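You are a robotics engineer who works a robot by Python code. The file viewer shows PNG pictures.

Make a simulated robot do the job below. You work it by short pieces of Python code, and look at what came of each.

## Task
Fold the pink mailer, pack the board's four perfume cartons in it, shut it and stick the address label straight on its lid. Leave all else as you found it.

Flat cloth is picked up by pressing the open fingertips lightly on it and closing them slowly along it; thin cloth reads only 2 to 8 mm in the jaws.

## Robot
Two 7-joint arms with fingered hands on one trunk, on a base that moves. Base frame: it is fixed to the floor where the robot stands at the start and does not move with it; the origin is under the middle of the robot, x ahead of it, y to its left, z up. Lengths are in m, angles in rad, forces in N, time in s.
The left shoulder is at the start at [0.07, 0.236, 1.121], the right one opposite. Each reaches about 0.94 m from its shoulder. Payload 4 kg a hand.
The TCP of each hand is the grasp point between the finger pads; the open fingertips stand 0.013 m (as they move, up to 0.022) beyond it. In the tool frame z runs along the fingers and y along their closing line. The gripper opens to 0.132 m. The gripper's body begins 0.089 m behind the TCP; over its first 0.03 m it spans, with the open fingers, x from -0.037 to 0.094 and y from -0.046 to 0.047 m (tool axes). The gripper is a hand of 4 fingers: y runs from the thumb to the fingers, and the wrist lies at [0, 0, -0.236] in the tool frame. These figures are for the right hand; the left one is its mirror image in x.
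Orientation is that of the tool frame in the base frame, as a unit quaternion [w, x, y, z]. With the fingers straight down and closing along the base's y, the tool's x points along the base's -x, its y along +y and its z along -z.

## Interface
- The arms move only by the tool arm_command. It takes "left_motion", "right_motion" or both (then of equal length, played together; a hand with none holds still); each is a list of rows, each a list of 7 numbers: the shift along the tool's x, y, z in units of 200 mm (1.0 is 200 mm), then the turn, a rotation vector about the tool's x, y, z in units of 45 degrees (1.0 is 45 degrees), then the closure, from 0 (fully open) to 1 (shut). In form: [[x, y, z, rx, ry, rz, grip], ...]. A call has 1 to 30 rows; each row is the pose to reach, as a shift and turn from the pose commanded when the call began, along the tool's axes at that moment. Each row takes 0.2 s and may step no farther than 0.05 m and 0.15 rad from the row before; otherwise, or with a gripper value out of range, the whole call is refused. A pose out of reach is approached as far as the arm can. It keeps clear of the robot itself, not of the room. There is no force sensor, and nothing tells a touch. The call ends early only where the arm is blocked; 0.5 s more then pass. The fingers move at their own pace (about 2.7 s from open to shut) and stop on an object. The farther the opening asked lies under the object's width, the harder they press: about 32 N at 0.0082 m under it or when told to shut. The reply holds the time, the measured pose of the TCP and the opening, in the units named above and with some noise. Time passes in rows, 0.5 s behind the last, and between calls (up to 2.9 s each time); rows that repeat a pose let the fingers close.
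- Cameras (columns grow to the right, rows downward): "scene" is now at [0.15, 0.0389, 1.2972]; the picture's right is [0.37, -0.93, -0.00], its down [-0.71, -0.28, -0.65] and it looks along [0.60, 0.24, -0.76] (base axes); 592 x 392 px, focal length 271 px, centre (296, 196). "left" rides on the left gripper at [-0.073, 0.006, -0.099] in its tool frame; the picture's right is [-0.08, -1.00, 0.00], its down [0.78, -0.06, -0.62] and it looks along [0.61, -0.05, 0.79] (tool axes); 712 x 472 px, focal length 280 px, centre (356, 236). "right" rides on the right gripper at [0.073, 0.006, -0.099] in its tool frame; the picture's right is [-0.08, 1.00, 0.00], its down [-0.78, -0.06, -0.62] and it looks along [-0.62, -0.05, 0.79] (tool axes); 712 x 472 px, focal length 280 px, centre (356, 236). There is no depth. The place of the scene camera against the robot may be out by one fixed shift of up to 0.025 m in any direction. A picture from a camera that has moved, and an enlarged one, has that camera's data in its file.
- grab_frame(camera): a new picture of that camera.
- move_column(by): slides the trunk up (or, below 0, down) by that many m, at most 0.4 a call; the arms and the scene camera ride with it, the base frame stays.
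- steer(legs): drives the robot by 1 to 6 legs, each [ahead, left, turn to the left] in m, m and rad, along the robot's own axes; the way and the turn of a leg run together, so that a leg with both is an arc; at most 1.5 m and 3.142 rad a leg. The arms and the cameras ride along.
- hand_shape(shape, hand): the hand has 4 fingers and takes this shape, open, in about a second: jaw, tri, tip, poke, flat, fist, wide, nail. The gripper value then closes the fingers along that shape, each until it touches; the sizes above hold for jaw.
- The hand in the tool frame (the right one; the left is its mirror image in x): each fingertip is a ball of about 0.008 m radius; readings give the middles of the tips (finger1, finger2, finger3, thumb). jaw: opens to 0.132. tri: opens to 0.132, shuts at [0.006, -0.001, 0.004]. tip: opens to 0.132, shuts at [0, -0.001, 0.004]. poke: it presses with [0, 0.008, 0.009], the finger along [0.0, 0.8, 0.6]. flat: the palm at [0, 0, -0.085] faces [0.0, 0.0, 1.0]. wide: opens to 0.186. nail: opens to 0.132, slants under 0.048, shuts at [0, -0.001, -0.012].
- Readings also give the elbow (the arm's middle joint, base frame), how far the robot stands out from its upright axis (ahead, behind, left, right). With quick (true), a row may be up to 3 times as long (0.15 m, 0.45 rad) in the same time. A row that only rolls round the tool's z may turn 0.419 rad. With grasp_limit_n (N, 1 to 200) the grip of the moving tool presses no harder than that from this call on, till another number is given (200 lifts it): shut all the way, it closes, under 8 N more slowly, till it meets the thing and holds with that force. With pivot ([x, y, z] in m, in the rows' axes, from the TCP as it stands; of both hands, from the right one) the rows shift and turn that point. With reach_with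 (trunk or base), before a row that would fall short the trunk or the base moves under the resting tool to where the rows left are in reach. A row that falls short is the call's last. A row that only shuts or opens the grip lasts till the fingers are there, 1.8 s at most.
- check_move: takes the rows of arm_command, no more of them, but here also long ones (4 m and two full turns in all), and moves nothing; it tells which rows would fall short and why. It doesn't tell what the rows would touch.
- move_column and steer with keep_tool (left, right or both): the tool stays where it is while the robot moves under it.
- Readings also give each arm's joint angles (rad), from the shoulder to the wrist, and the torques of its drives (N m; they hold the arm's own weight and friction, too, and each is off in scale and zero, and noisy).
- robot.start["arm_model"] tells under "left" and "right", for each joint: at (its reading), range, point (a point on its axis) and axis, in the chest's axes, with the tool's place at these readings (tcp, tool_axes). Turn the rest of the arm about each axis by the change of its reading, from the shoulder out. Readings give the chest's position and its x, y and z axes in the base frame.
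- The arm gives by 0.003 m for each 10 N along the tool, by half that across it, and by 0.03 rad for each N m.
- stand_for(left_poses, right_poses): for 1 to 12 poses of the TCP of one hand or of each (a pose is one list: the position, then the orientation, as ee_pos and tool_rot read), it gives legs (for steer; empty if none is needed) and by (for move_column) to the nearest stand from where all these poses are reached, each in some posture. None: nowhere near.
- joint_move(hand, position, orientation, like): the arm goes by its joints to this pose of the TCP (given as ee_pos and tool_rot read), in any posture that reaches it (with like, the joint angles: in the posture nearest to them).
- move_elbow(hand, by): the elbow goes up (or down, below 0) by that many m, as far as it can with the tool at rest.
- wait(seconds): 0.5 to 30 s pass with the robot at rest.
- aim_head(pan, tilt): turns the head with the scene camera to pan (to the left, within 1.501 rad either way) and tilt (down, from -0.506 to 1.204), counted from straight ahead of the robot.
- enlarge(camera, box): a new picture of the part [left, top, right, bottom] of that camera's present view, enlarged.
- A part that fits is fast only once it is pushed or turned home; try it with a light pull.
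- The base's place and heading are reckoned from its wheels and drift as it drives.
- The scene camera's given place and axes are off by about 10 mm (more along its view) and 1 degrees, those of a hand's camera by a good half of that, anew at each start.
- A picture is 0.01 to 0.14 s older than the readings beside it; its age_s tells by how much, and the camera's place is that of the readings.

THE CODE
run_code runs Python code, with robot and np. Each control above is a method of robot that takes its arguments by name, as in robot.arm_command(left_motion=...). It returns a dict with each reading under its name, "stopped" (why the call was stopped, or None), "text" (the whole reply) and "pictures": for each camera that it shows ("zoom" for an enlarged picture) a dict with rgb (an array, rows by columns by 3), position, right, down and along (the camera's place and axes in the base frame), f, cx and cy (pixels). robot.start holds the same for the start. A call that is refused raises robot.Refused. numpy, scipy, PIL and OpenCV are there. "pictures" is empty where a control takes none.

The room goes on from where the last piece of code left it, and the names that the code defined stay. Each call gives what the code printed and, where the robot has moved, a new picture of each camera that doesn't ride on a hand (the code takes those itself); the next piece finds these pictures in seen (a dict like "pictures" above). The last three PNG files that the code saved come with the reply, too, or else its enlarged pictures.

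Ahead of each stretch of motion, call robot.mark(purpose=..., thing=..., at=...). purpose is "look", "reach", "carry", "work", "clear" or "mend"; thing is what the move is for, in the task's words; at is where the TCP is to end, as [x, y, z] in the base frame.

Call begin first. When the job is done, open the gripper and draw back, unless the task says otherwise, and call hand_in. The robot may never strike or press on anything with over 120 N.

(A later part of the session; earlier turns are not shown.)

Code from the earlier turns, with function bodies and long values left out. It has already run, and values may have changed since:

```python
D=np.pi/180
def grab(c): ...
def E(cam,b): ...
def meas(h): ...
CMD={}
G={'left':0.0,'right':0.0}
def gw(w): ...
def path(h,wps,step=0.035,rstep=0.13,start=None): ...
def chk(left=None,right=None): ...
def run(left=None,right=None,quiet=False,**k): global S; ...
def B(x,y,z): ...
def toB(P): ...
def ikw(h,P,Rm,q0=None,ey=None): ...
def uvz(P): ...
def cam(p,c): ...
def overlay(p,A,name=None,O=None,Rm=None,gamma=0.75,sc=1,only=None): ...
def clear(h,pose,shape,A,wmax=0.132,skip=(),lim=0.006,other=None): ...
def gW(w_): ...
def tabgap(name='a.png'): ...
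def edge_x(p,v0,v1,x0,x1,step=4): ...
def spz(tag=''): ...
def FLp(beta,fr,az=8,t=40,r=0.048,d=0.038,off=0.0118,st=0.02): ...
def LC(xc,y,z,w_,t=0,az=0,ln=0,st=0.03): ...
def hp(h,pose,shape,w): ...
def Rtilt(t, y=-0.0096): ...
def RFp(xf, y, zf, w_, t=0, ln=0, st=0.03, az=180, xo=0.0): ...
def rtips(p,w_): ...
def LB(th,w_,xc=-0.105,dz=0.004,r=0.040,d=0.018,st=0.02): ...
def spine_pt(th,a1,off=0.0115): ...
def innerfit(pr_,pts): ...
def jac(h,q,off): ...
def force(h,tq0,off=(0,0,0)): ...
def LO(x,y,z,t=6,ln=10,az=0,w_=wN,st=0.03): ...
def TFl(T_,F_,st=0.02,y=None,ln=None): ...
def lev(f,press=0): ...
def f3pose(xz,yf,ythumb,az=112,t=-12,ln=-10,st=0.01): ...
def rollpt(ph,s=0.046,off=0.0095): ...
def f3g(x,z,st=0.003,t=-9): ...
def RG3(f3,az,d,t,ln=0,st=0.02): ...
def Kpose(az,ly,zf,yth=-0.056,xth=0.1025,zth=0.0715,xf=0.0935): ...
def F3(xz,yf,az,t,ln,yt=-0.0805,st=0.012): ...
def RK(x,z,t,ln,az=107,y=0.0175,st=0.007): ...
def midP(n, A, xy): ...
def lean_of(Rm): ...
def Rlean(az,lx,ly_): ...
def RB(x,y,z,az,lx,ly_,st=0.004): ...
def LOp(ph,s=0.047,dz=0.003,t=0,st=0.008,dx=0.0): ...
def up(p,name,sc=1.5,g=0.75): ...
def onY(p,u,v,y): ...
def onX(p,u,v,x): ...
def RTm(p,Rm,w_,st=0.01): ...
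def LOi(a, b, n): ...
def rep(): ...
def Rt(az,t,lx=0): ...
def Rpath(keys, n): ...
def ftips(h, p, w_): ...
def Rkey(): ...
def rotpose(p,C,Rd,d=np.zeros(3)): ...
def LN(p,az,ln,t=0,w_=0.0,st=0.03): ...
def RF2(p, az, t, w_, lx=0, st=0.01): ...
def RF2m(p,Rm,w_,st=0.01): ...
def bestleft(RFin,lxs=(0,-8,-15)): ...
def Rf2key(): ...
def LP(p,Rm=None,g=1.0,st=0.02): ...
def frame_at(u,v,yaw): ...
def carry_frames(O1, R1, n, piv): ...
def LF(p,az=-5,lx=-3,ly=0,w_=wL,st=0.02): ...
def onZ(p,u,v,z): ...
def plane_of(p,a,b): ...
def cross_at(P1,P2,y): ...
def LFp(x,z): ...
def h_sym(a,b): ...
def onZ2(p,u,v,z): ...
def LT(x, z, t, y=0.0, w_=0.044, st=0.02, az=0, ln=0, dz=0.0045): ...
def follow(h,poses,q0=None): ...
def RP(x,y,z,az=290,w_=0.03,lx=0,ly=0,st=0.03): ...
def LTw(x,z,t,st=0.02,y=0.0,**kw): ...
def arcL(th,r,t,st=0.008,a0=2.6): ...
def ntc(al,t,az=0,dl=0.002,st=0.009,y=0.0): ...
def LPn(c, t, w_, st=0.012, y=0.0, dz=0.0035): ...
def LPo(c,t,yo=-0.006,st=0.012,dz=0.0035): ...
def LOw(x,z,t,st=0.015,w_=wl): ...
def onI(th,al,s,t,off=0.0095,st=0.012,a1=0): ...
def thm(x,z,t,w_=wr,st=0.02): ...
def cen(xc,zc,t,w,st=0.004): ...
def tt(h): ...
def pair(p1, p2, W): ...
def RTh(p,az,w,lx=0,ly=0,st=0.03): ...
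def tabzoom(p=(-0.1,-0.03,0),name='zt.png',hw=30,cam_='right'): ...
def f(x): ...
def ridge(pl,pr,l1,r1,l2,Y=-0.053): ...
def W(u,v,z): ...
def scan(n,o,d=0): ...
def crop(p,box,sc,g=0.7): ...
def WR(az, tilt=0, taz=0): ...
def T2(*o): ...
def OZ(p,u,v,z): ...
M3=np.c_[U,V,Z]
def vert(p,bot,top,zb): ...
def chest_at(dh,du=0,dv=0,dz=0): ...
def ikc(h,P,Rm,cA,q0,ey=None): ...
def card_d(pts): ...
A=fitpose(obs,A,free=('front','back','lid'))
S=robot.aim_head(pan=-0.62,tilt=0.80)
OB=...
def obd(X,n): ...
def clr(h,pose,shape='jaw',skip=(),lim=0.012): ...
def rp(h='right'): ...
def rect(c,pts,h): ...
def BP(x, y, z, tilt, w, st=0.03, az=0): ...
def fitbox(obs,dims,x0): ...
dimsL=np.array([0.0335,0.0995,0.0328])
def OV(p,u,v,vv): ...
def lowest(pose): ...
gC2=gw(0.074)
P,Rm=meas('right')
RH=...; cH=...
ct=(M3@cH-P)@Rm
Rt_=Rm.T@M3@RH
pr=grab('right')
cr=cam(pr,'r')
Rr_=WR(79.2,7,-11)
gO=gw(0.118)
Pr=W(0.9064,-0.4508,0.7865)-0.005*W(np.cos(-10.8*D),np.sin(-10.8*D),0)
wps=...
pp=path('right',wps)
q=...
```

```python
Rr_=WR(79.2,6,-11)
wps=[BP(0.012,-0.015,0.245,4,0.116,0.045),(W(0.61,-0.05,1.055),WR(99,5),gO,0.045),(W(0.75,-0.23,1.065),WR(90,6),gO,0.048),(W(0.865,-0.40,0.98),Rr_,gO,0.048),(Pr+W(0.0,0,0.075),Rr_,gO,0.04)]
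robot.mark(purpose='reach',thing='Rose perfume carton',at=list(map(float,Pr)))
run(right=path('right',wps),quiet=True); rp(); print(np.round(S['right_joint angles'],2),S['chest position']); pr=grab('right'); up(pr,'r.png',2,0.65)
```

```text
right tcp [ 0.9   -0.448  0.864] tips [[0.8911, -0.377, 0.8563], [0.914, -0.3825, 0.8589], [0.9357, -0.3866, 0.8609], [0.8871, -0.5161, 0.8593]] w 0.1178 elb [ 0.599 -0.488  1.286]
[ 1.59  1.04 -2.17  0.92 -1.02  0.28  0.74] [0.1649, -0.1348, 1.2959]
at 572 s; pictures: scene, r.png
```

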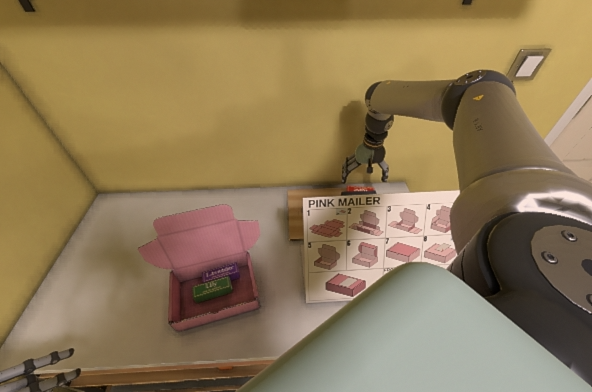

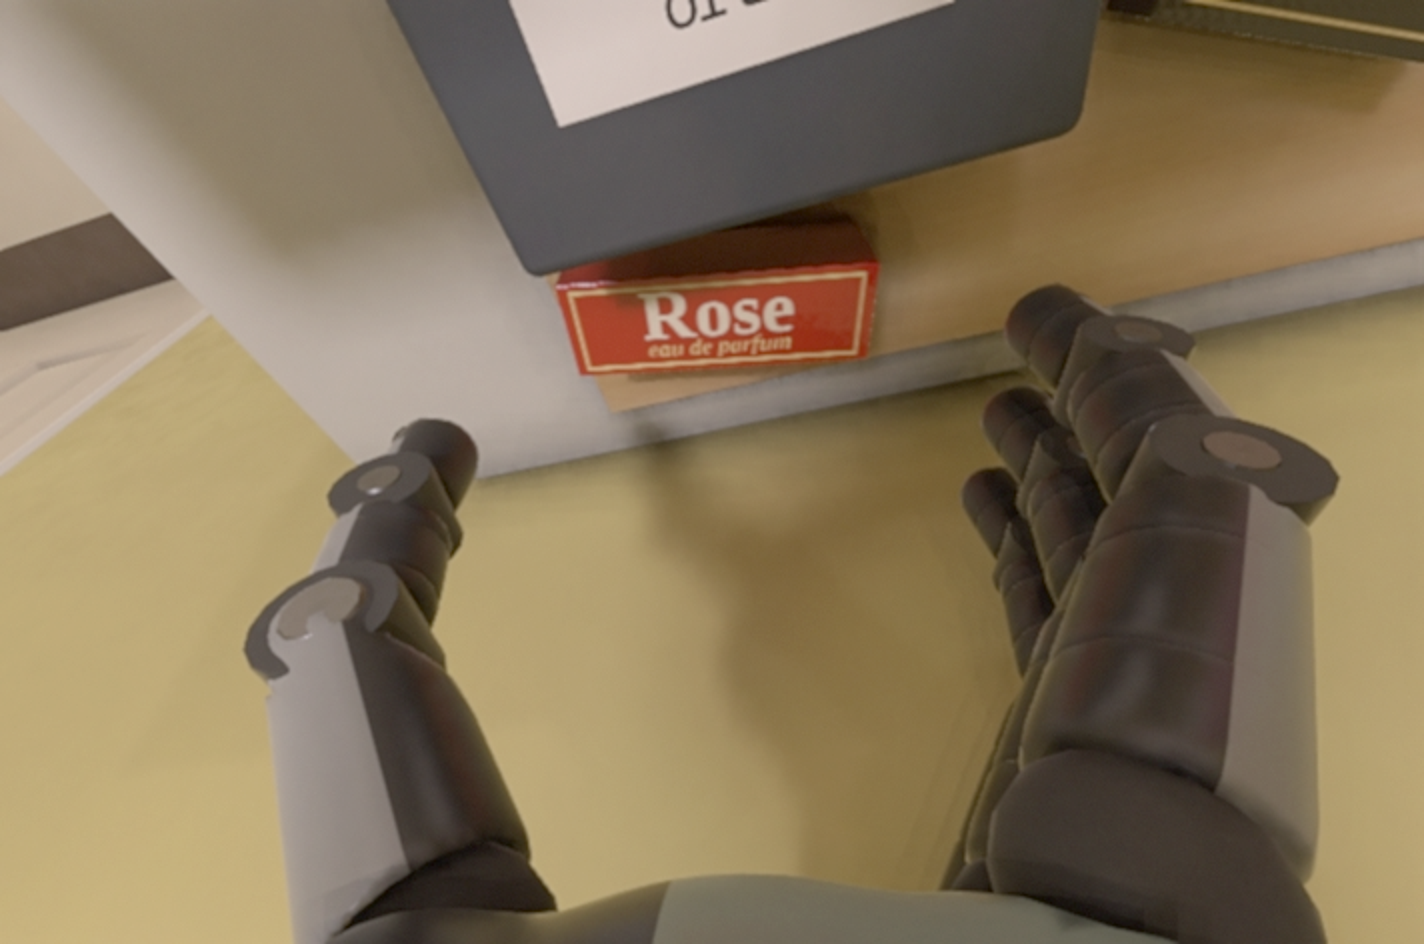

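```python
cr=cam(pr,'r'); c,a=rect(cr,[(555,287),(879,261),(868,357),(582,374)],0.7948)
print('disp',OZ(cr,535,275,0.837),OZ(cr,1075,130,0.837))
Rr_=WR(a,6,a-90); nx=W(np.cos((a-90)*D),np.sin((a-90)*D),0)
Pr=W(c[0],c[1],0.786)-0.006*nx+(CMD['right'][0]-meas('right')[0])*[1,1,0]
print(uvz(Pr),clr('right',(Pr,Rr_,gO)))
run(right=path('right',[(Pr+W(0,0,0.03),Rr_,gw(0.116),0.025),(Pr,Rr_,gw(0.116),0.012)]),quiet=True); rp()
gC3=gw(0.078)
run(right=[(Pr,Rr_,gw(0.103)),(Pr,Rr_,gC3),(Pr,Rr_,gC3),(Pr,Rr_,gC3)],quiet=True,grasp_limit_n=25); rp(); print(tt('right').tolist())
robot.mark(purpose='carry',thing='Rose perfume carton',at=list(map(float,B(-0.012,-0.03,0.026))))
run(right=path('right',[(Pr+W(0.002,0,0.02),Rr_,gC3,0.01),(Pr+W(0.004,0.005,0.085),Rr_,gC3,0.025)]),quiet=True); rp(); print(tt('right').tolist()); pr=grab('right'); up(pr,'r.png',2,0.65)
```

```text
centre [ 0.9041 -0.4507  0.7948] L 0.0974 W 0.0324 az 79.3
disp [ 0.8593 -0.4818  0.837 ] [ 0.86   -0.3709  0.837 ]
[ 0.899 -0.451  0.786] [('disp', 'f1_0', 5), ('board', 'f1_2', 9), ('rose', 'f2_1', 4)]
right tcp [ 0.9   -0.45   0.787] tips [[0.8902, -0.3811, 0.78], [0.9133, -0.3843, 0.7817], [0.9349, -0.3887, 0.7848], [0.887, -0.5165, 0.7838]] w 0.1169 elb [ 0.606 -0.457  1.232]
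right tcp [ 0.9   -0.45   0.787] tips [[0.8845, -0.4089, 0.7799], [0.9116, -0.3938, 0.7832], [0.9334, -0.3977, 0.7829], [0.89, -0.5022, 0.7828]] w 0.0888 elb [ 0.606 -0.457  1.232]
[[0.0233, 0.0371, 0.0048], [-0.0006, 0.0571, 0.004], [-0.0226, 0.0575, 0.0065], [-0.0002, -0.0534, 0.0042]]
right tcp [ 0.902 -0.446  0.874] tips [[0.8868, -0.4066, 0.8667], [0.9133, -0.3912, 0.869], [0.9348, -0.3952, 0.8714], [0.8922, -0.4985, 0.8699]] w 0.0824 elb [ 0.605 -0.489  1.292]
[[0.023, 0.0357, 0.0051], [-0.0002, 0.0559, 0.0052], [-0.0222, 0.0561, 0.0051], [-0.0002, -0.0534, 0.0042]]
at 577 s; pictures: scene, r.png
```

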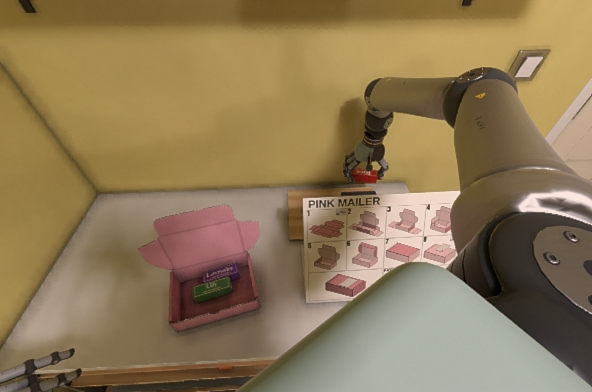

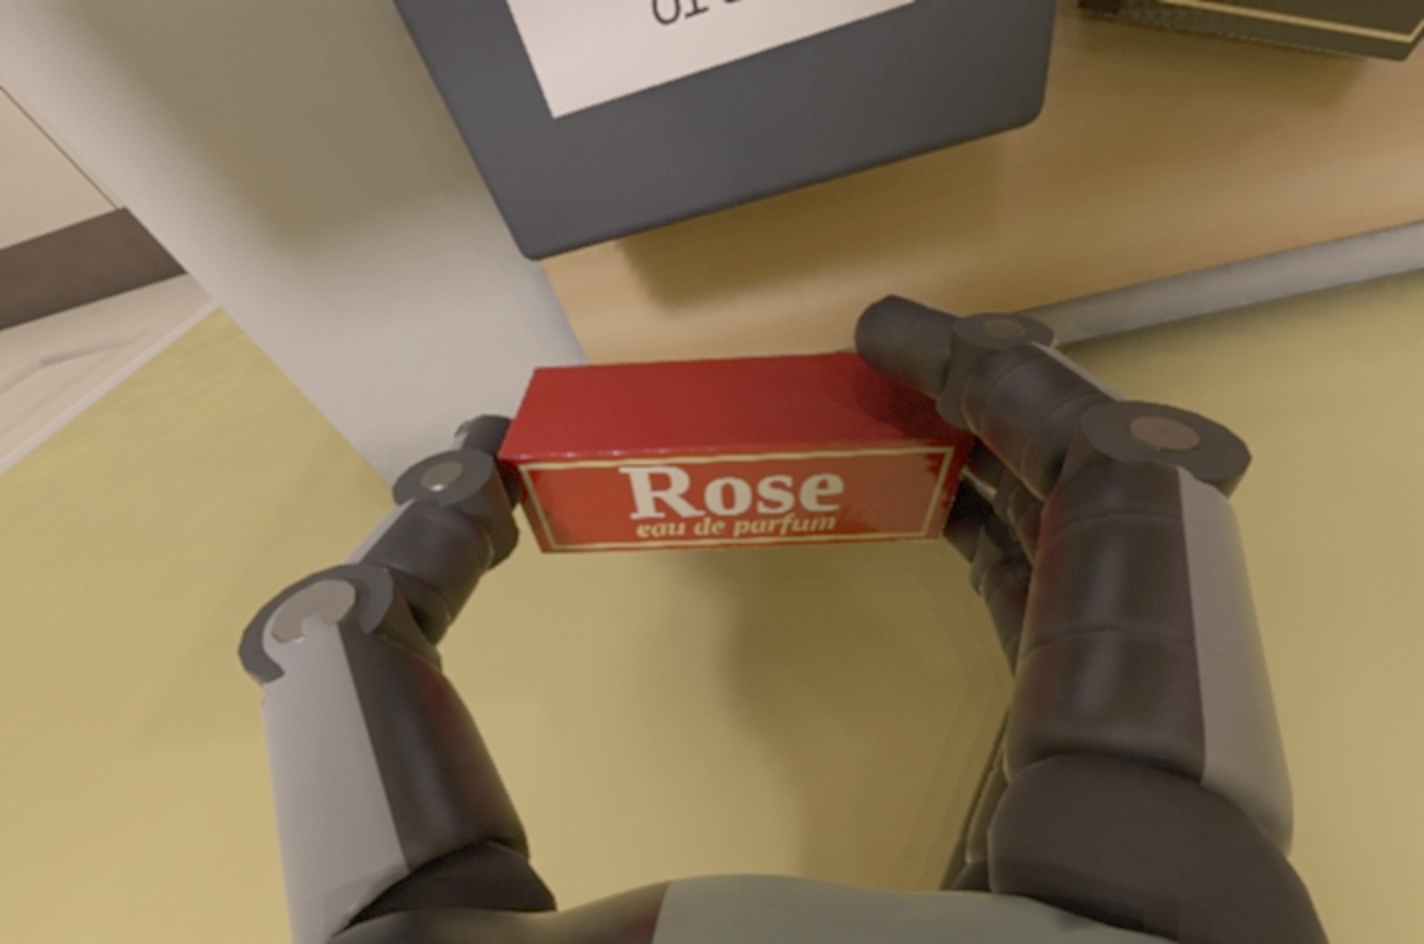

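```python
cr=cam(pr,'r'); P,Rm=meas('right')
cH,RH=fitbox([((-1,-1,1),cr,498,459),((-1,1,1),cr,972,440),((1,1,1),cr,943,537),((1,-1,1),cr,543,552),((-1,-1,-1),cr,536,369)],dimsL,np.r_[P@M3,0,0,-0.18])
ct=(M3@cH-P)@Rm; Rt_=Rm.T@M3@RH; print('in tool',ct.round(4),Rt_.T.round(2).tolist())
for tl in (1,3,5): print(tl,lowest(BP(-0.012,-0.032,0.027,tl,0.078)),clear('right',BP(-0.012,-0.032,0.027,tl,0.1),'jaw',A,lim=0.01))
wps=[(W(0.87,-0.40,0.97),Rr_,gC3,0.04),(W(0.76,-0.24,1.065),WR(89,6),gC3,0.04),(W(0.61,-0.05,1.065),WR(99,5),gC3,0.04),BP(0.0,-0.03,0.245,4,0.078,0.04),BP(-0.012,-0.032,0.095,3,0.078,0.04)]
pp=path('right',wps)
for p in pp: 
    c=(clr('right',p,skip=('rose',),lim=0.02),clear('right',p,'jaw',A,lim=0.02))
    if c[0] or c[1]: print(uvz(p[0]),c)
run(right=pp,quiet=True); rp(); print(toB(meas('right')[0])); pr=grab('right'); up(pr,'r.png',2,0.65)
```

```text
centre [ 0.9104 -0.4456  0.8635] axes [[0.985, -0.171, -0.034], [0.172, 0.984, 0.037], [0.027, -0.043, 0.999]] res [0.2 0.6 0.7 0.5 0.2]
bottom [[0.8849, -0.491, 0.8459], [0.9021, -0.3931, 0.8496], [0.9179, -0.4967, 0.8447], [0.935, -0.3988, 0.8484]]
in tool [-0.0072  0.002   0.0114] [[-0.99, 0.02, 0.14], [0.02, 1.0, -0.04], [-0.14, -0.04, -0.99]]
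1 (array([-0.0646, -0.0441, -0.0044]), array([ 0.0367, -0.0052,  0.0359])) [('front', 'f1_1', 7)]
3 (array([-0.0646, -0.0432, -0.0036]), array([ 0.0367, -0.0053,  0.0356])) [('front', 'f1_1', 6)]
5 (array([-0.0646, -0.0424, -0.0028]), array([ 0.0367, -0.0053,  0.0353])) [('front', 'f1_1', 6)]
right tcp [0.524 0.034 0.847] tips [[0.4935, 0.0639, 0.841], [0.5115, 0.0888, 0.8422], [0.5328, 0.094, 0.8434], [0.5362, -0.0177, 0.8427]] w 0.0827 elb [ 0.589 -0.195  1.318]
[-0.0145 -0.0321  0.0938]
at 583 s; pictures: scene, r.png
```

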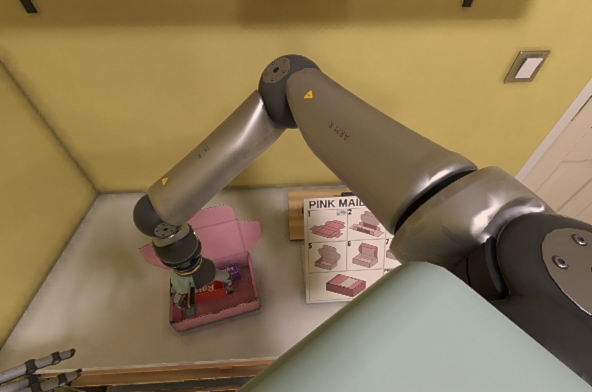

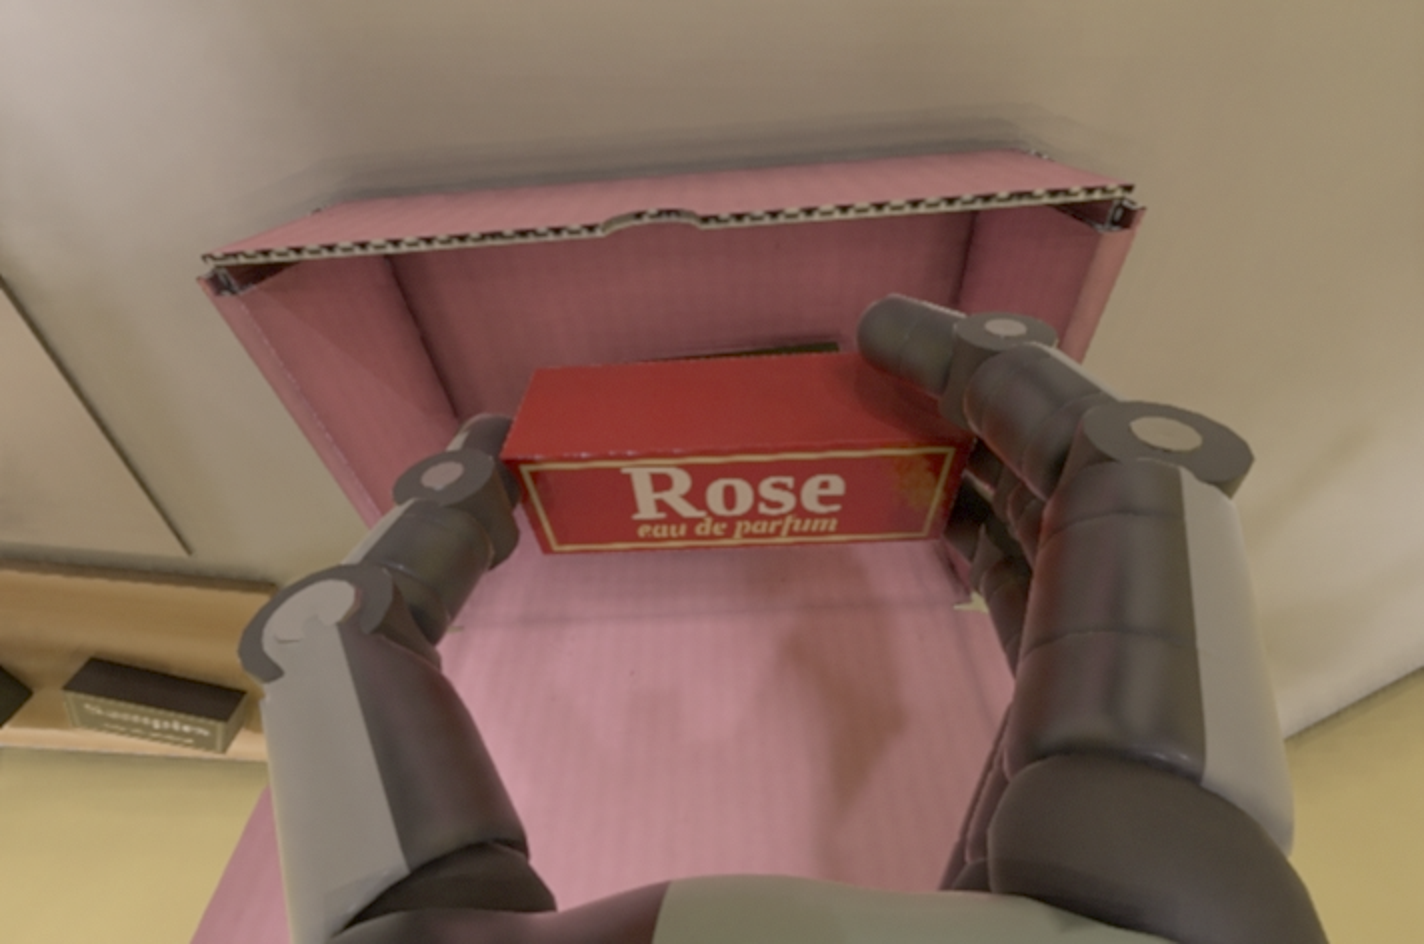

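```python
wps=[BP(-0.012,-0.0355,0.06,3,0.078,0.02),BP(-0.012,-0.0355,0.042,3,0.078,0.009),BP(-0.012,-0.034,0.0305,4,0.078,0.006),BP(-0.012,-0.030,0.0295,4,0.078,0.005)]
run(right=path('right',wps),quiet=True); rp(); print(toB(meas('right')[0])); pr=grab('right'); up(pr,'r0.png',1.0,0.65)
run(right=path('right',[BP(-0.012,-0.030,0.029,4,0.090),BP(-0.012,-0.030,0.029,4,0.101),BP(-0.0125,-0.030,0.029,4,0.111)]),quiet=True); rp()
robot.mark(purpose='clear',thing='Rose perfume carton',at=list(map(float,B(-0.005,-0.02,0.11))))
run(right=path('right',[BP(-0.0125,-0.029,0.06,4,0.111,0.02),BP(-0.005,-0.02,0.115,4,0.111,0.03)]),quiet=True); pr=grab('right'); up(pr,'r.png',2,0.65)
```

```text
right tcp [0.527 0.035 0.783] tips [[0.4965, 0.0648, 0.7762], [0.5144, 0.0897, 0.7776], [0.5357, 0.0949, 0.7792], [0.5392, -0.0167, 0.7792]] w 0.0827 elb [ 0.581 -0.185  1.262]
[-0.0148 -0.0291  0.0298]
right tcp [0.526 0.033 0.782] tips [[0.4903, 0.0894, 0.7743], [0.5125, 0.0961, 0.7771], [0.5351, 0.101, 0.7788], [0.5412, -0.0305, 0.7784]] w 0.1113 elb [ 0.588 -0.186  1.26 ]
at 588 s; pictures: scene, r0.png, r.png
```

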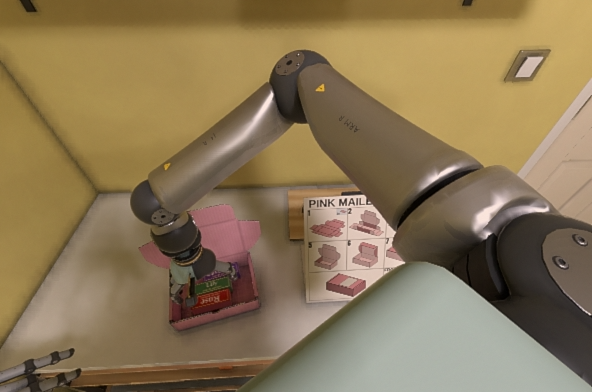

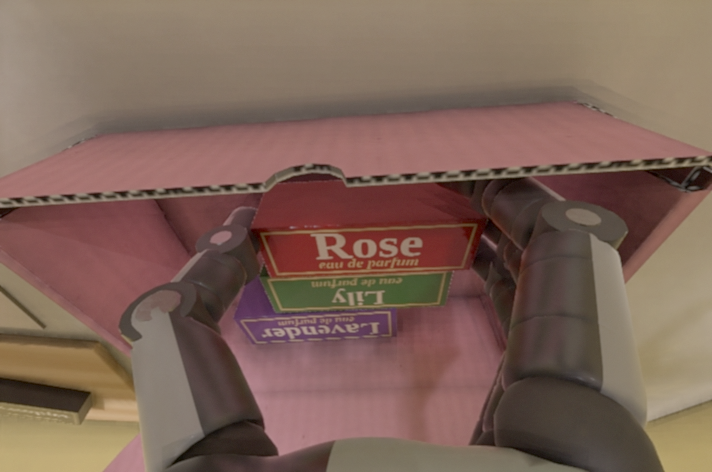

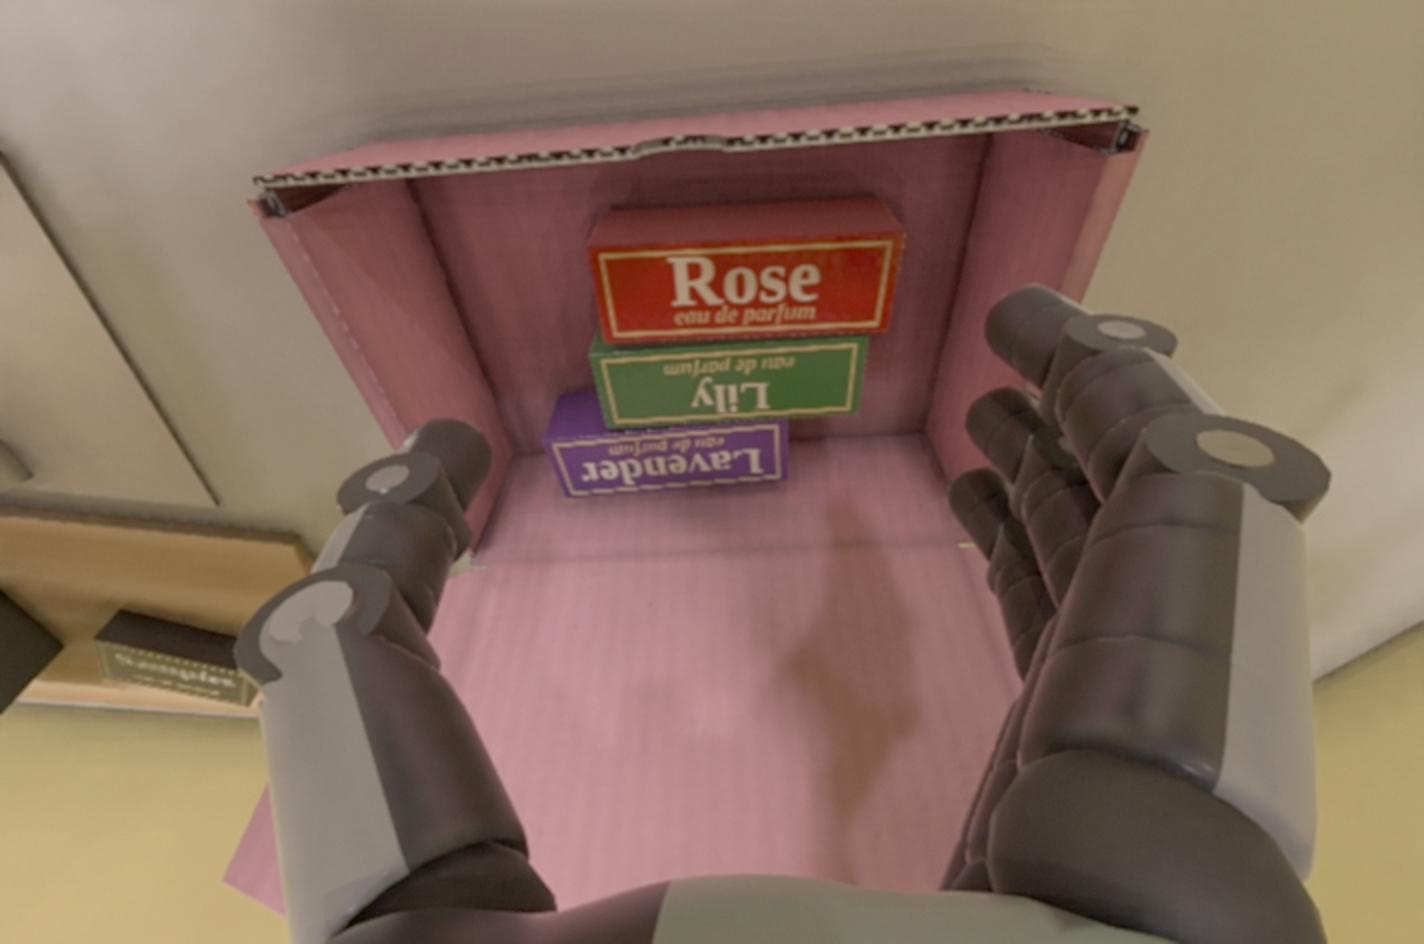

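```python
OB.pop('rose'); OB['sam']=((0.850,-0.2796,0.7724),(0.042,0.0277,0.0104),68.6)
Rs_=WR(68.6,3,-21); gO=gw(0.102); Ps=W(0.850,-0.2796,0.777)
wps=[BP(0.012,-0.015,0.245,4,0.108,0.045),(W(0.61,-0.05,1.055),WR(95,4),gO,0.045),(W(0.75,-0.18,1.055),WR(82,3),gO,0.048),(W(0.835,-0.262,0.96),Rs_,gO,0.048),(Ps+W(-0.002,0,0.075),Rs_,gO,0.04)]
pp=path('right',wps); q=np.array(S['right_joint angles'])
for p in pp+path('right',[(Ps,Rs_,gO,0.02)],start=pp[-1]):
    q,ep,er,pts=ikw('right',p[0],p[1],q); c=(clr('right',p,lim=0.02),clear('right',p,'jaw',A,lim=0.015))
    if c[0] or c[1] or card_d(pts)<0.1: print(uvz(p[0]),c,'arm-card %.3f'%card_d(pts),round(q[3],2),round(ep,4))
robot.mark(purpose='reach',thing='Samples perfume carton',at=list(map(float,Ps)))
run(right=pp,quiet=True); rp(); pr=grab('right'); up(pr,'r.png',2,0.65)
```

```text
[ 0.849 -0.28   0.796] ([('board', 'th2', 19), ('sam', 'f1_2', 11)], []) arm-card 0.107 0.96 0.0
[ 0.85  -0.28   0.777] ([('board', 'th2', 1), ('sam', 'th2', 8)], [('table', 'th2', 12)]) arm-card 0.092 0.89 0.0
right tcp [ 0.849 -0.274  0.852] tips [[0.8489, -0.2112, 0.8457], [0.8708, -0.2197, 0.8467], [0.8919, -0.2276, 0.8483], [0.8272, -0.3309, 0.8482]] w 0.1025 elb [ 0.62 -0.42  1.29]
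at 593 s; pictures: scene, r.png
```

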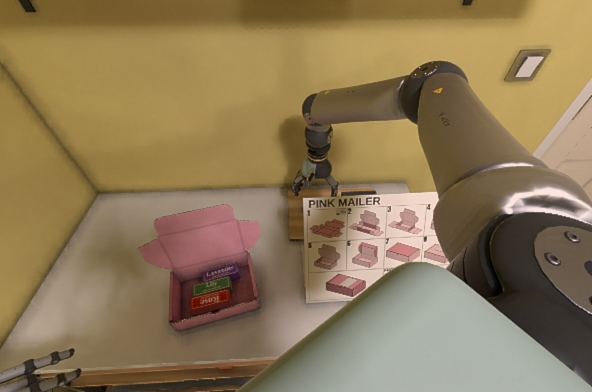

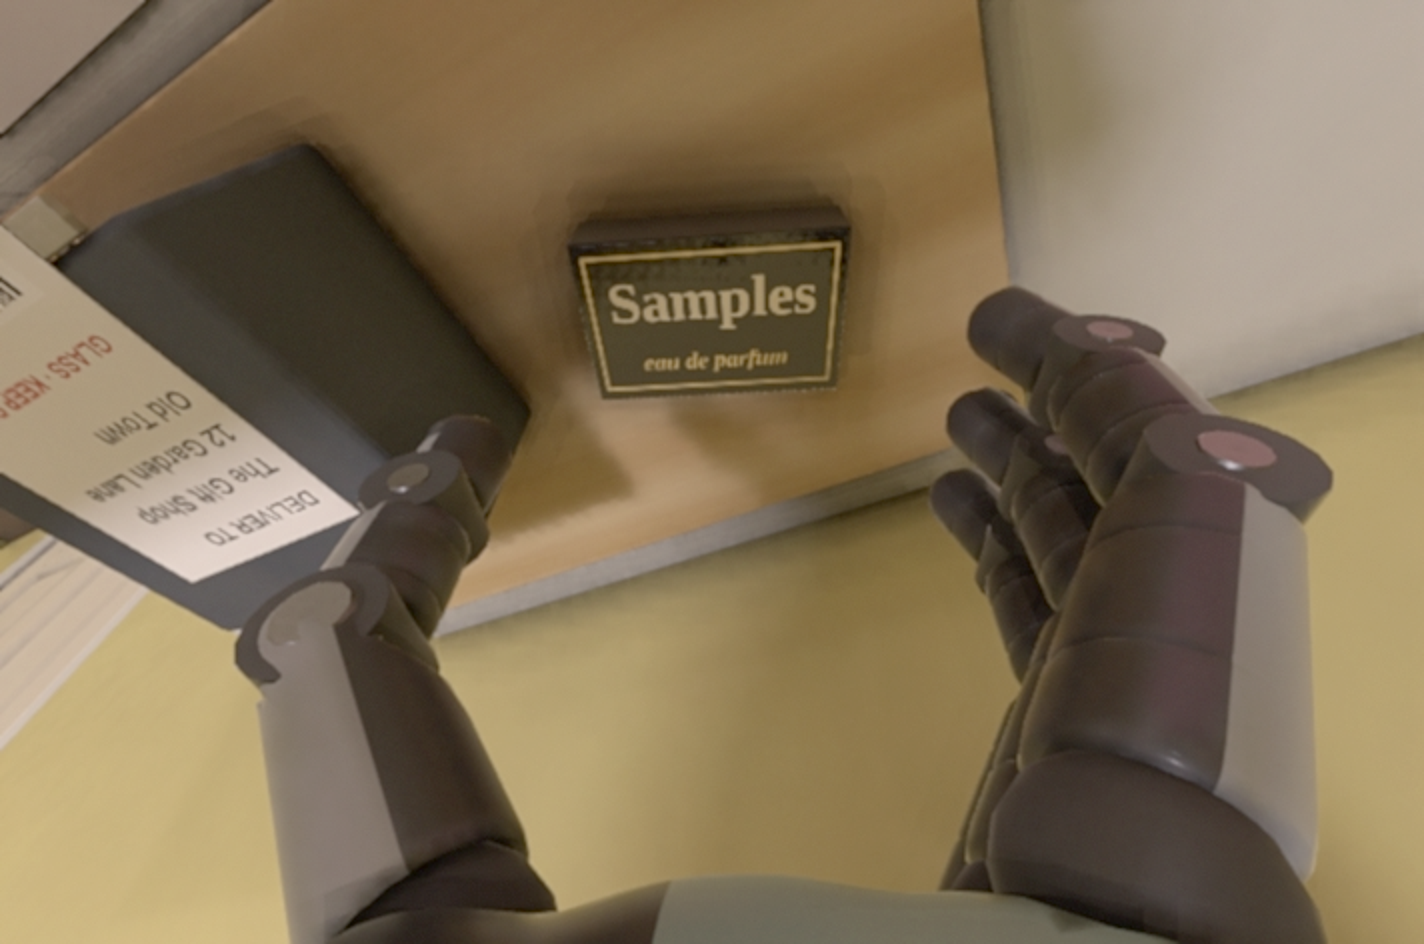

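```python
prS=pr; zP=E('right',[0,70,120,150]); up(zP,'a.png',1.5,0.6)
cr=cam(pr,'r'); c,a=rect(cr,[(568,246),(851,226),(838,391),(604,399)],0.7827)
Rs_=WR(a,3,a-90); Ps=W(c[0],c[1],0.7785)+(CMD['right'][0]-meas('right')[0])*[0.6,0.6,0]
run(right=path('right',[(Ps+W(0,0,0.025),Rs_,gw(0.102),0.025),(Ps,Rs_,gw(0.102),0.012)]),quiet=True); rp()
gC4=gw(0.066)
run(right=[(Ps,Rs_,gw(0.090)),(Ps,Rs_,gC4),(Ps,Rs_,gC4),(Ps,Rs_,gC4)],quiet=True,grasp_limit_n=22); rp(); print(tt('right').tolist())
robot.mark(purpose='carry',thing='Samples perfume carton',at=list(map(float,B(-0.003,0.008,0.049))))
run(right=path('right',[(Ps+W(0,0.002,0.02),Rs_,gC4,0.01),(Ps+W(-0.005,0.012,0.075),Rs_,gC4,0.025)]),quiet=True); rp(); print(tt('right').tolist()); pr=grab('right'); up(pr,'r.png',2,0.65)
```

```text
centre [ 0.8505 -0.2789  0.7827] L 0.0833 W 0.0552 az 67.8
right tcp [ 0.848 -0.279  0.78 ] tips [[0.8494, -0.2155, 0.7737], [0.8712, -0.2244, 0.7746], [0.8921, -0.2327, 0.7762], [0.8256, -0.3348, 0.7763]] w 0.1025 elb [ 0.621 -0.4    1.244]
right tcp [ 0.848 -0.279  0.78 ] tips [[0.8448, -0.2285, 0.7737], [0.8656, -0.2366, 0.7752], [0.8875, -0.2445, 0.7768], [0.8299, -0.3266, 0.7765]] w 0.0774 elb [ 0.624 -0.396  1.244]
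[[0.0227, 0.0455, 0.0053], [0.0003, 0.0459, 0.0049], [-0.023, 0.047, 0.0044], [-0.0009, -0.0509, 0.0041]]
right tcp [ 0.845 -0.268  0.854] tips [[0.8417, -0.2172, 0.8479], [0.8625, -0.2254, 0.8494], [0.8845, -0.2332, 0.851], [0.8263, -0.3138, 0.8504]] w 0.0772 elb [ 0.622 -0.424  1.291]
[[0.0227, 0.0455, 0.0053], [0.0003, 0.0459, 0.0049], [-0.023, 0.047, 0.0044], [0.0001, -0.0497, 0.0041]]
at 599 s; pictures: scene, a.png, r.png
```

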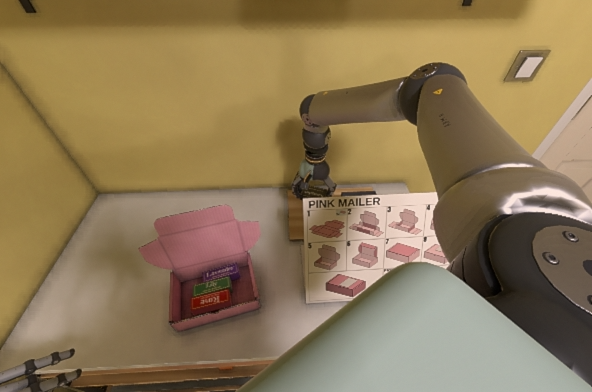

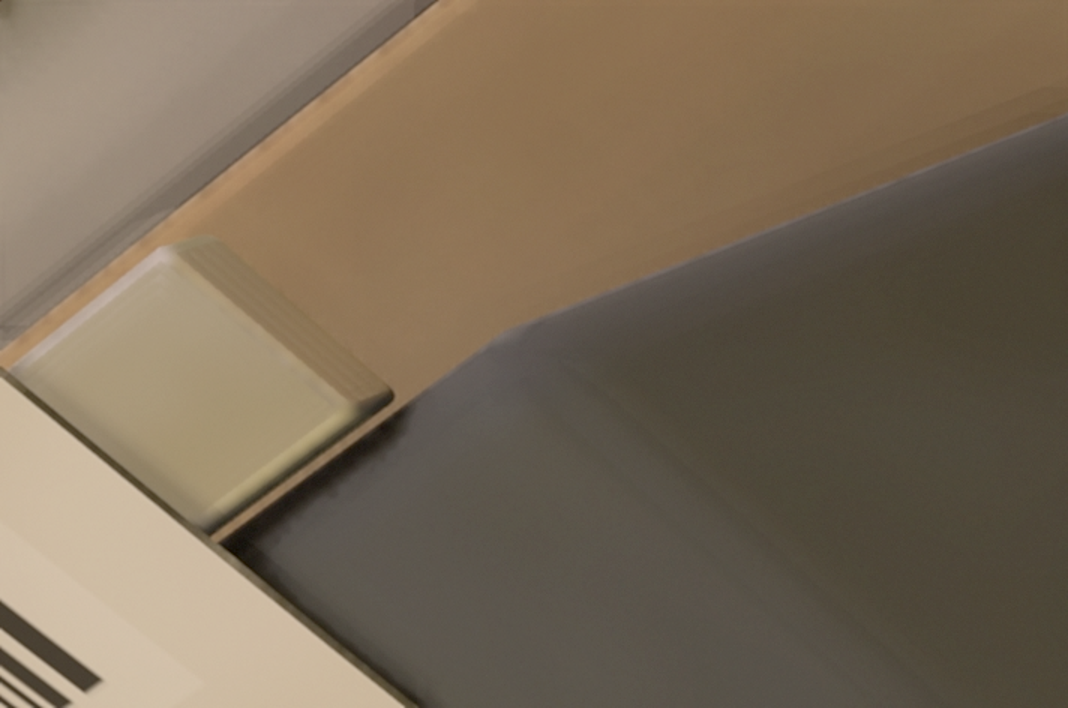

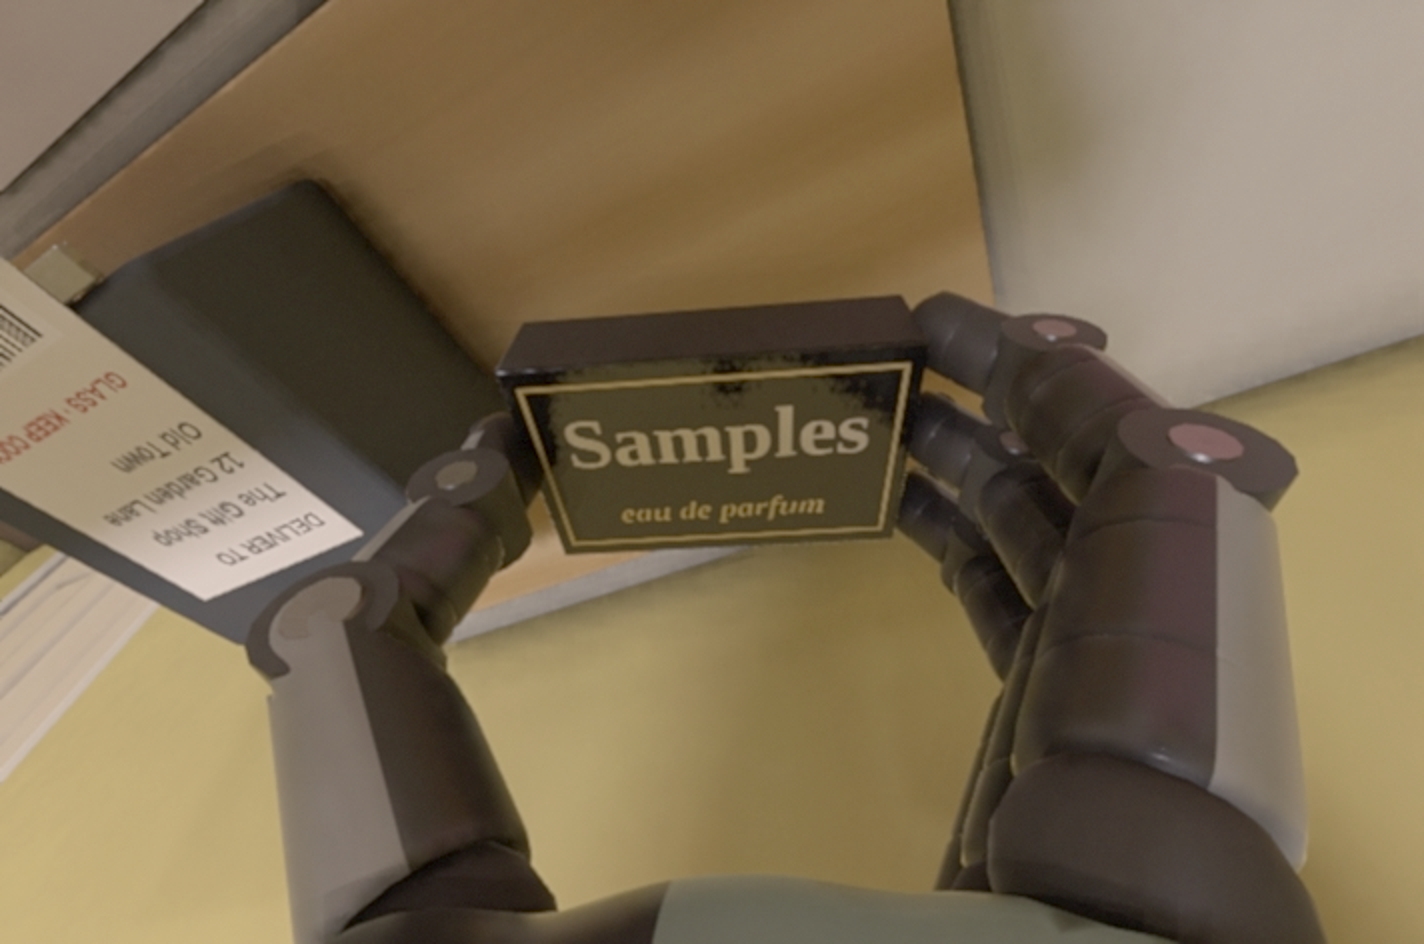

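```python
import inspect
print(S['text'])
p=grab('scene'); up(p,'s.png',2)
q=grab('right'); up(q,'r.png',1.5)
wps=[(W(0.83,-0.25,0.96),WR(70,3),None,0.04),(W(0.75,-0.18,1.06),WR(82,4),None,0.045),(W(0.61,-0.05,1.065),WR(99,4),None,0.045),BP(0,-0.02,0.245,3,0.066,0.04),BP(-0.003,0.008,0.10,3,0.066,0.035)]
ps=path('right',wps)
print(len(ps)); chk(right=ps)
for i,po in enumerate(ps): print(i,uvz(po[0]),clr('right',po),clear('right',po,'jaw',A,other=('left',(CMD['left'][0],CMD['left'][1],G['left']),'nail',0.132)))
```

```text
time: 598.6
left_ee_pos: [0.1593, 0.4087, 0.8801]
left_tool_rot: [0.072, 0.849, 0.522, 0.042]
left_grip_width: 0.0702
left_shape: nail
left_fingertips: [[-0.0232, 0.1016, -0.0121], [-0.0002, 0.0426, 0.0032], [0.0228, 0.1025, -0.0128], [-0.0004, -0.0449, 0.002]]
left_joint angles: [1.552, 1.162, -1.908, 1.96, -1.112, -0.037, 0.909]
left_joint torques: [13.53, 0.73, 8.58, 0.6, 0.23, 0.28, -0.01]
left_elbow: [-0.1472, 0.3664, 1.2864]
right_ee_pos: [0.8829, 0.0806, 0.8544]
right_tool_rot: [0.024, -0.004, 1.0, -0.001]
right_grip_width: 0.0772
right_shape: jaw
right_fingertips: [[0.0227, 0.0455, 0.0053], [0.0003, 0.0459, 0.0049], [-0.023, 0.047, 0.0044], [0.0001, -0.0497, 0.0041]]
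right_joint angles: [1.604, 0.84, -2.129, 1.171, -1.066, 0.169, 1.333]
right_joint torques: [20.24, -0.54, 7.51, -1.29, -0.23, 0.15, 0.13]
right_elbow: [0.7378, -0.1493, 1.2907]
right joints allow a turn about the tool's z of: [1.92, -4.538]
trunk travel left (down, up): [-0.777, 0.163]
robot x, y, heading: [0.1608, -0.1372, 0.956]
stands out: [0.668, 0.288, 0.619, 0.555]
chest position: [0.163, -0.134, 1.2977]
chest axes: [[0.5746, 0.8184, -0.0034], [-0.8185, 0.5746, 0.0001], [0.002, 0.0028, 1.0]]
head pan, tilt: [-0.621, 0.801]
21
every row is in reach
right fingertips at the last pose, as now bent (base frame): [[0.462, 0.274, 0.848], [0.481, 0.287, 0.849], [0.499, 0.301, 0.85], [0.537, 0.209, 0.85]]
0 [ 0.84  -0.263  0.889] [] []
1 [ 0.835 -0.257  0.924] [] []
2 [ 0.83 -0.25  0.96] [] []
3 [ 0.81  -0.232  0.985] [] []
4 [ 0.79  -0.215  1.01 ] [] []
5 [ 0.77  -0.198  1.035] [] []
6 [ 0.75 -0.18  1.06] [] []
7 [ 0.722 -0.154  1.061] [] []
8 [ 0.694 -0.128  1.062] [] []
9 [ 0.666 -0.102  1.063] [] []
10 [ 0.638 -0.076  1.064] [] []
11 [ 0.61  -0.05   1.065] [] []
12 [ 0.592 -0.032  1.048] [] []
13 [ 0.574 -0.014  1.032] [] []
14 [0.557 0.005 1.015] [] []
15 [0.539 0.023 0.998] [] []
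16 [0.544 0.025 0.969] [] []
17 [0.549 0.027 0.94 ] [] []
18 [0.555 0.028 0.911] [] []
19 [0.56  0.03  0.882] [] []
20 [0.565 0.032 0.853] [] []
at 599 s; pictures: scene, s.png, r.png
```

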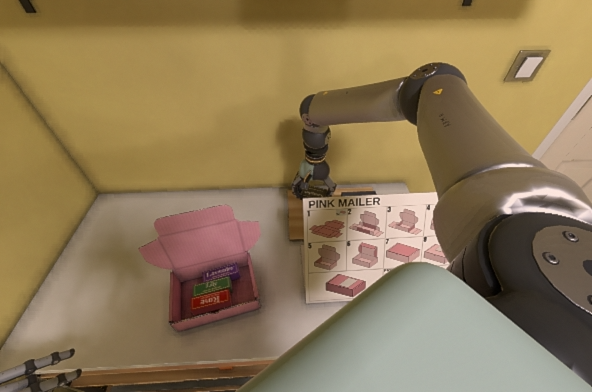

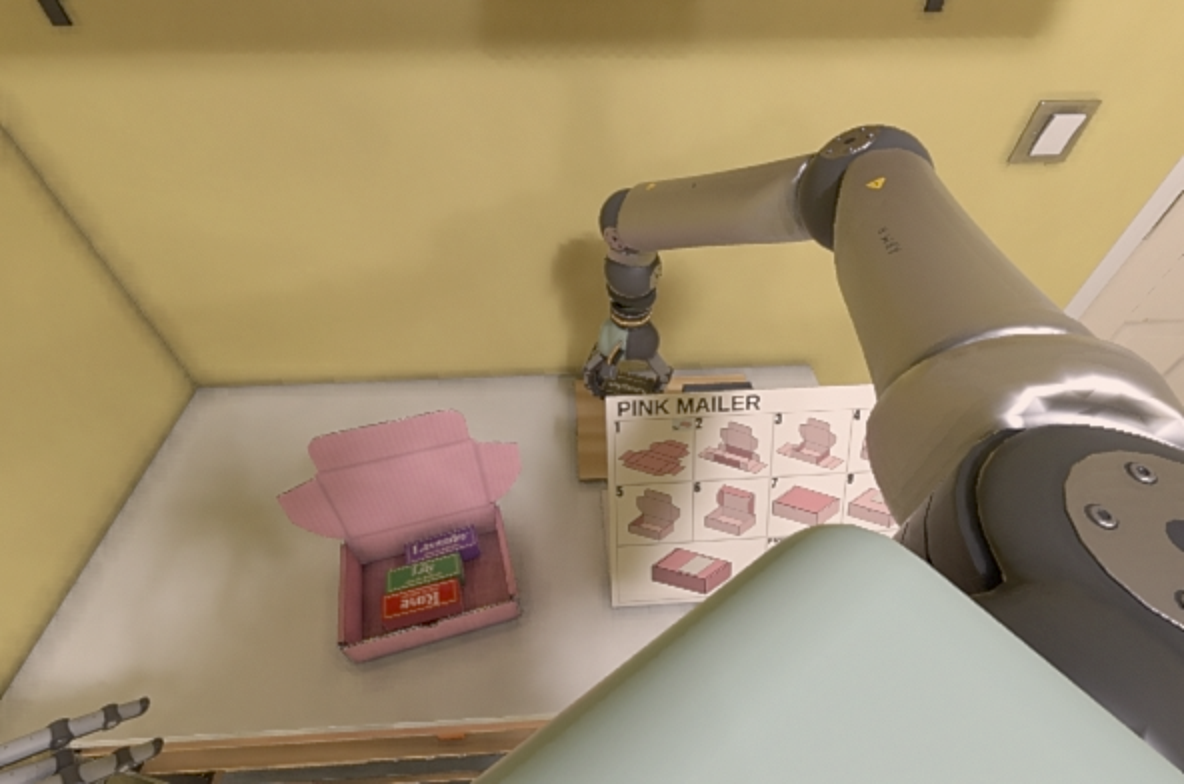

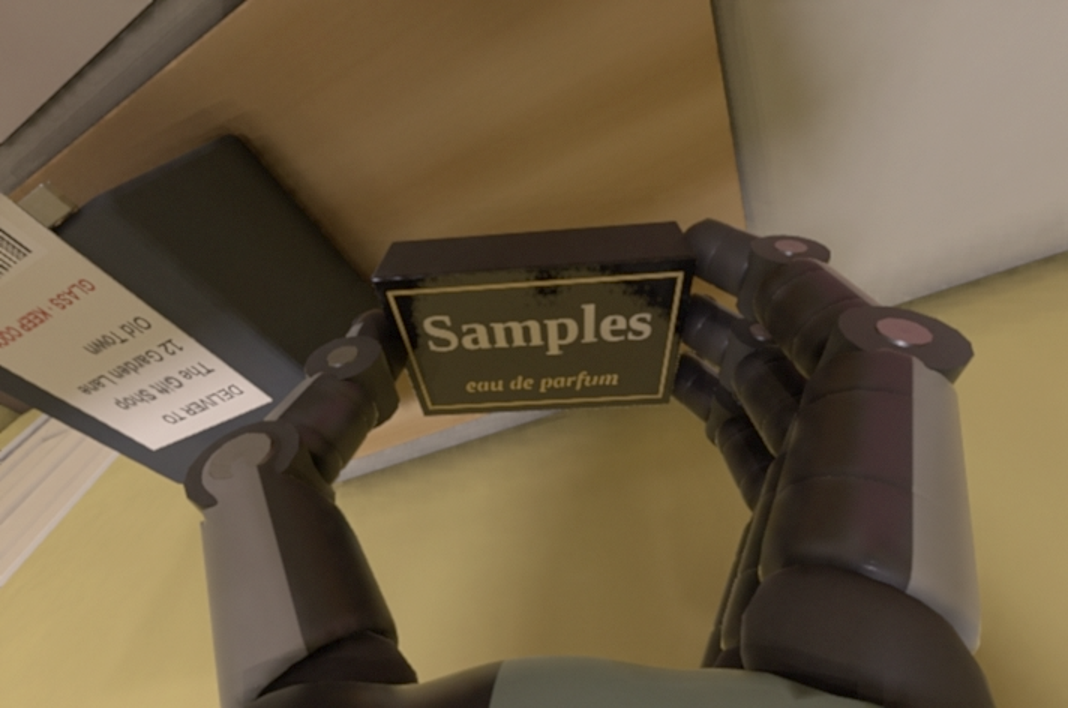

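```python
robot.mark(purpose='carry',thing='Samples perfume carton',at=B(-0.003,0.010,0.051).tolist())
run(right=ps)
q=grab('right'); overlay(cam(q,'r'),A,'r.png',sc=1.5)
z=E('scene',[120,190,290,340]); up(z,'z.png',1)
print(toB(S['right_ee_pos']))
```

```text
t 603.8 chest [0.1629, -0.132, 1.299]
left box [-0.338  -0.1814  0.1267] err(box)mm [-0.3  0.3  0. ] rot [ 0.002 -0.     0.   ] w 0.0702 elb uvz [0.008 0.395 1.285]
   q [1.55, 1.162, -1.908, 1.962, -1.11, -0.038, 0.909] tq [13.27, 1.48, 8.65, 0.96, 0.27, 0.31, 0.02]
right box [-0.004   0.006   0.1018] err(box)mm [-1.  -2.   1.8] rot [ 0.005  0.002 -0.001] w 0.0771 elb uvz [ 0.599 -0.21   1.315]
   q [1.663, 0.222, -2.129, 1.637, -1.035, -0.003, 1.738] tq [22.34, 0.68, 7.71, 0.35, -0.17, -0.17, 0.23]
[-0.004   0.006   0.1018]
at 604 s; pictures: scene, r.png, z.png
```

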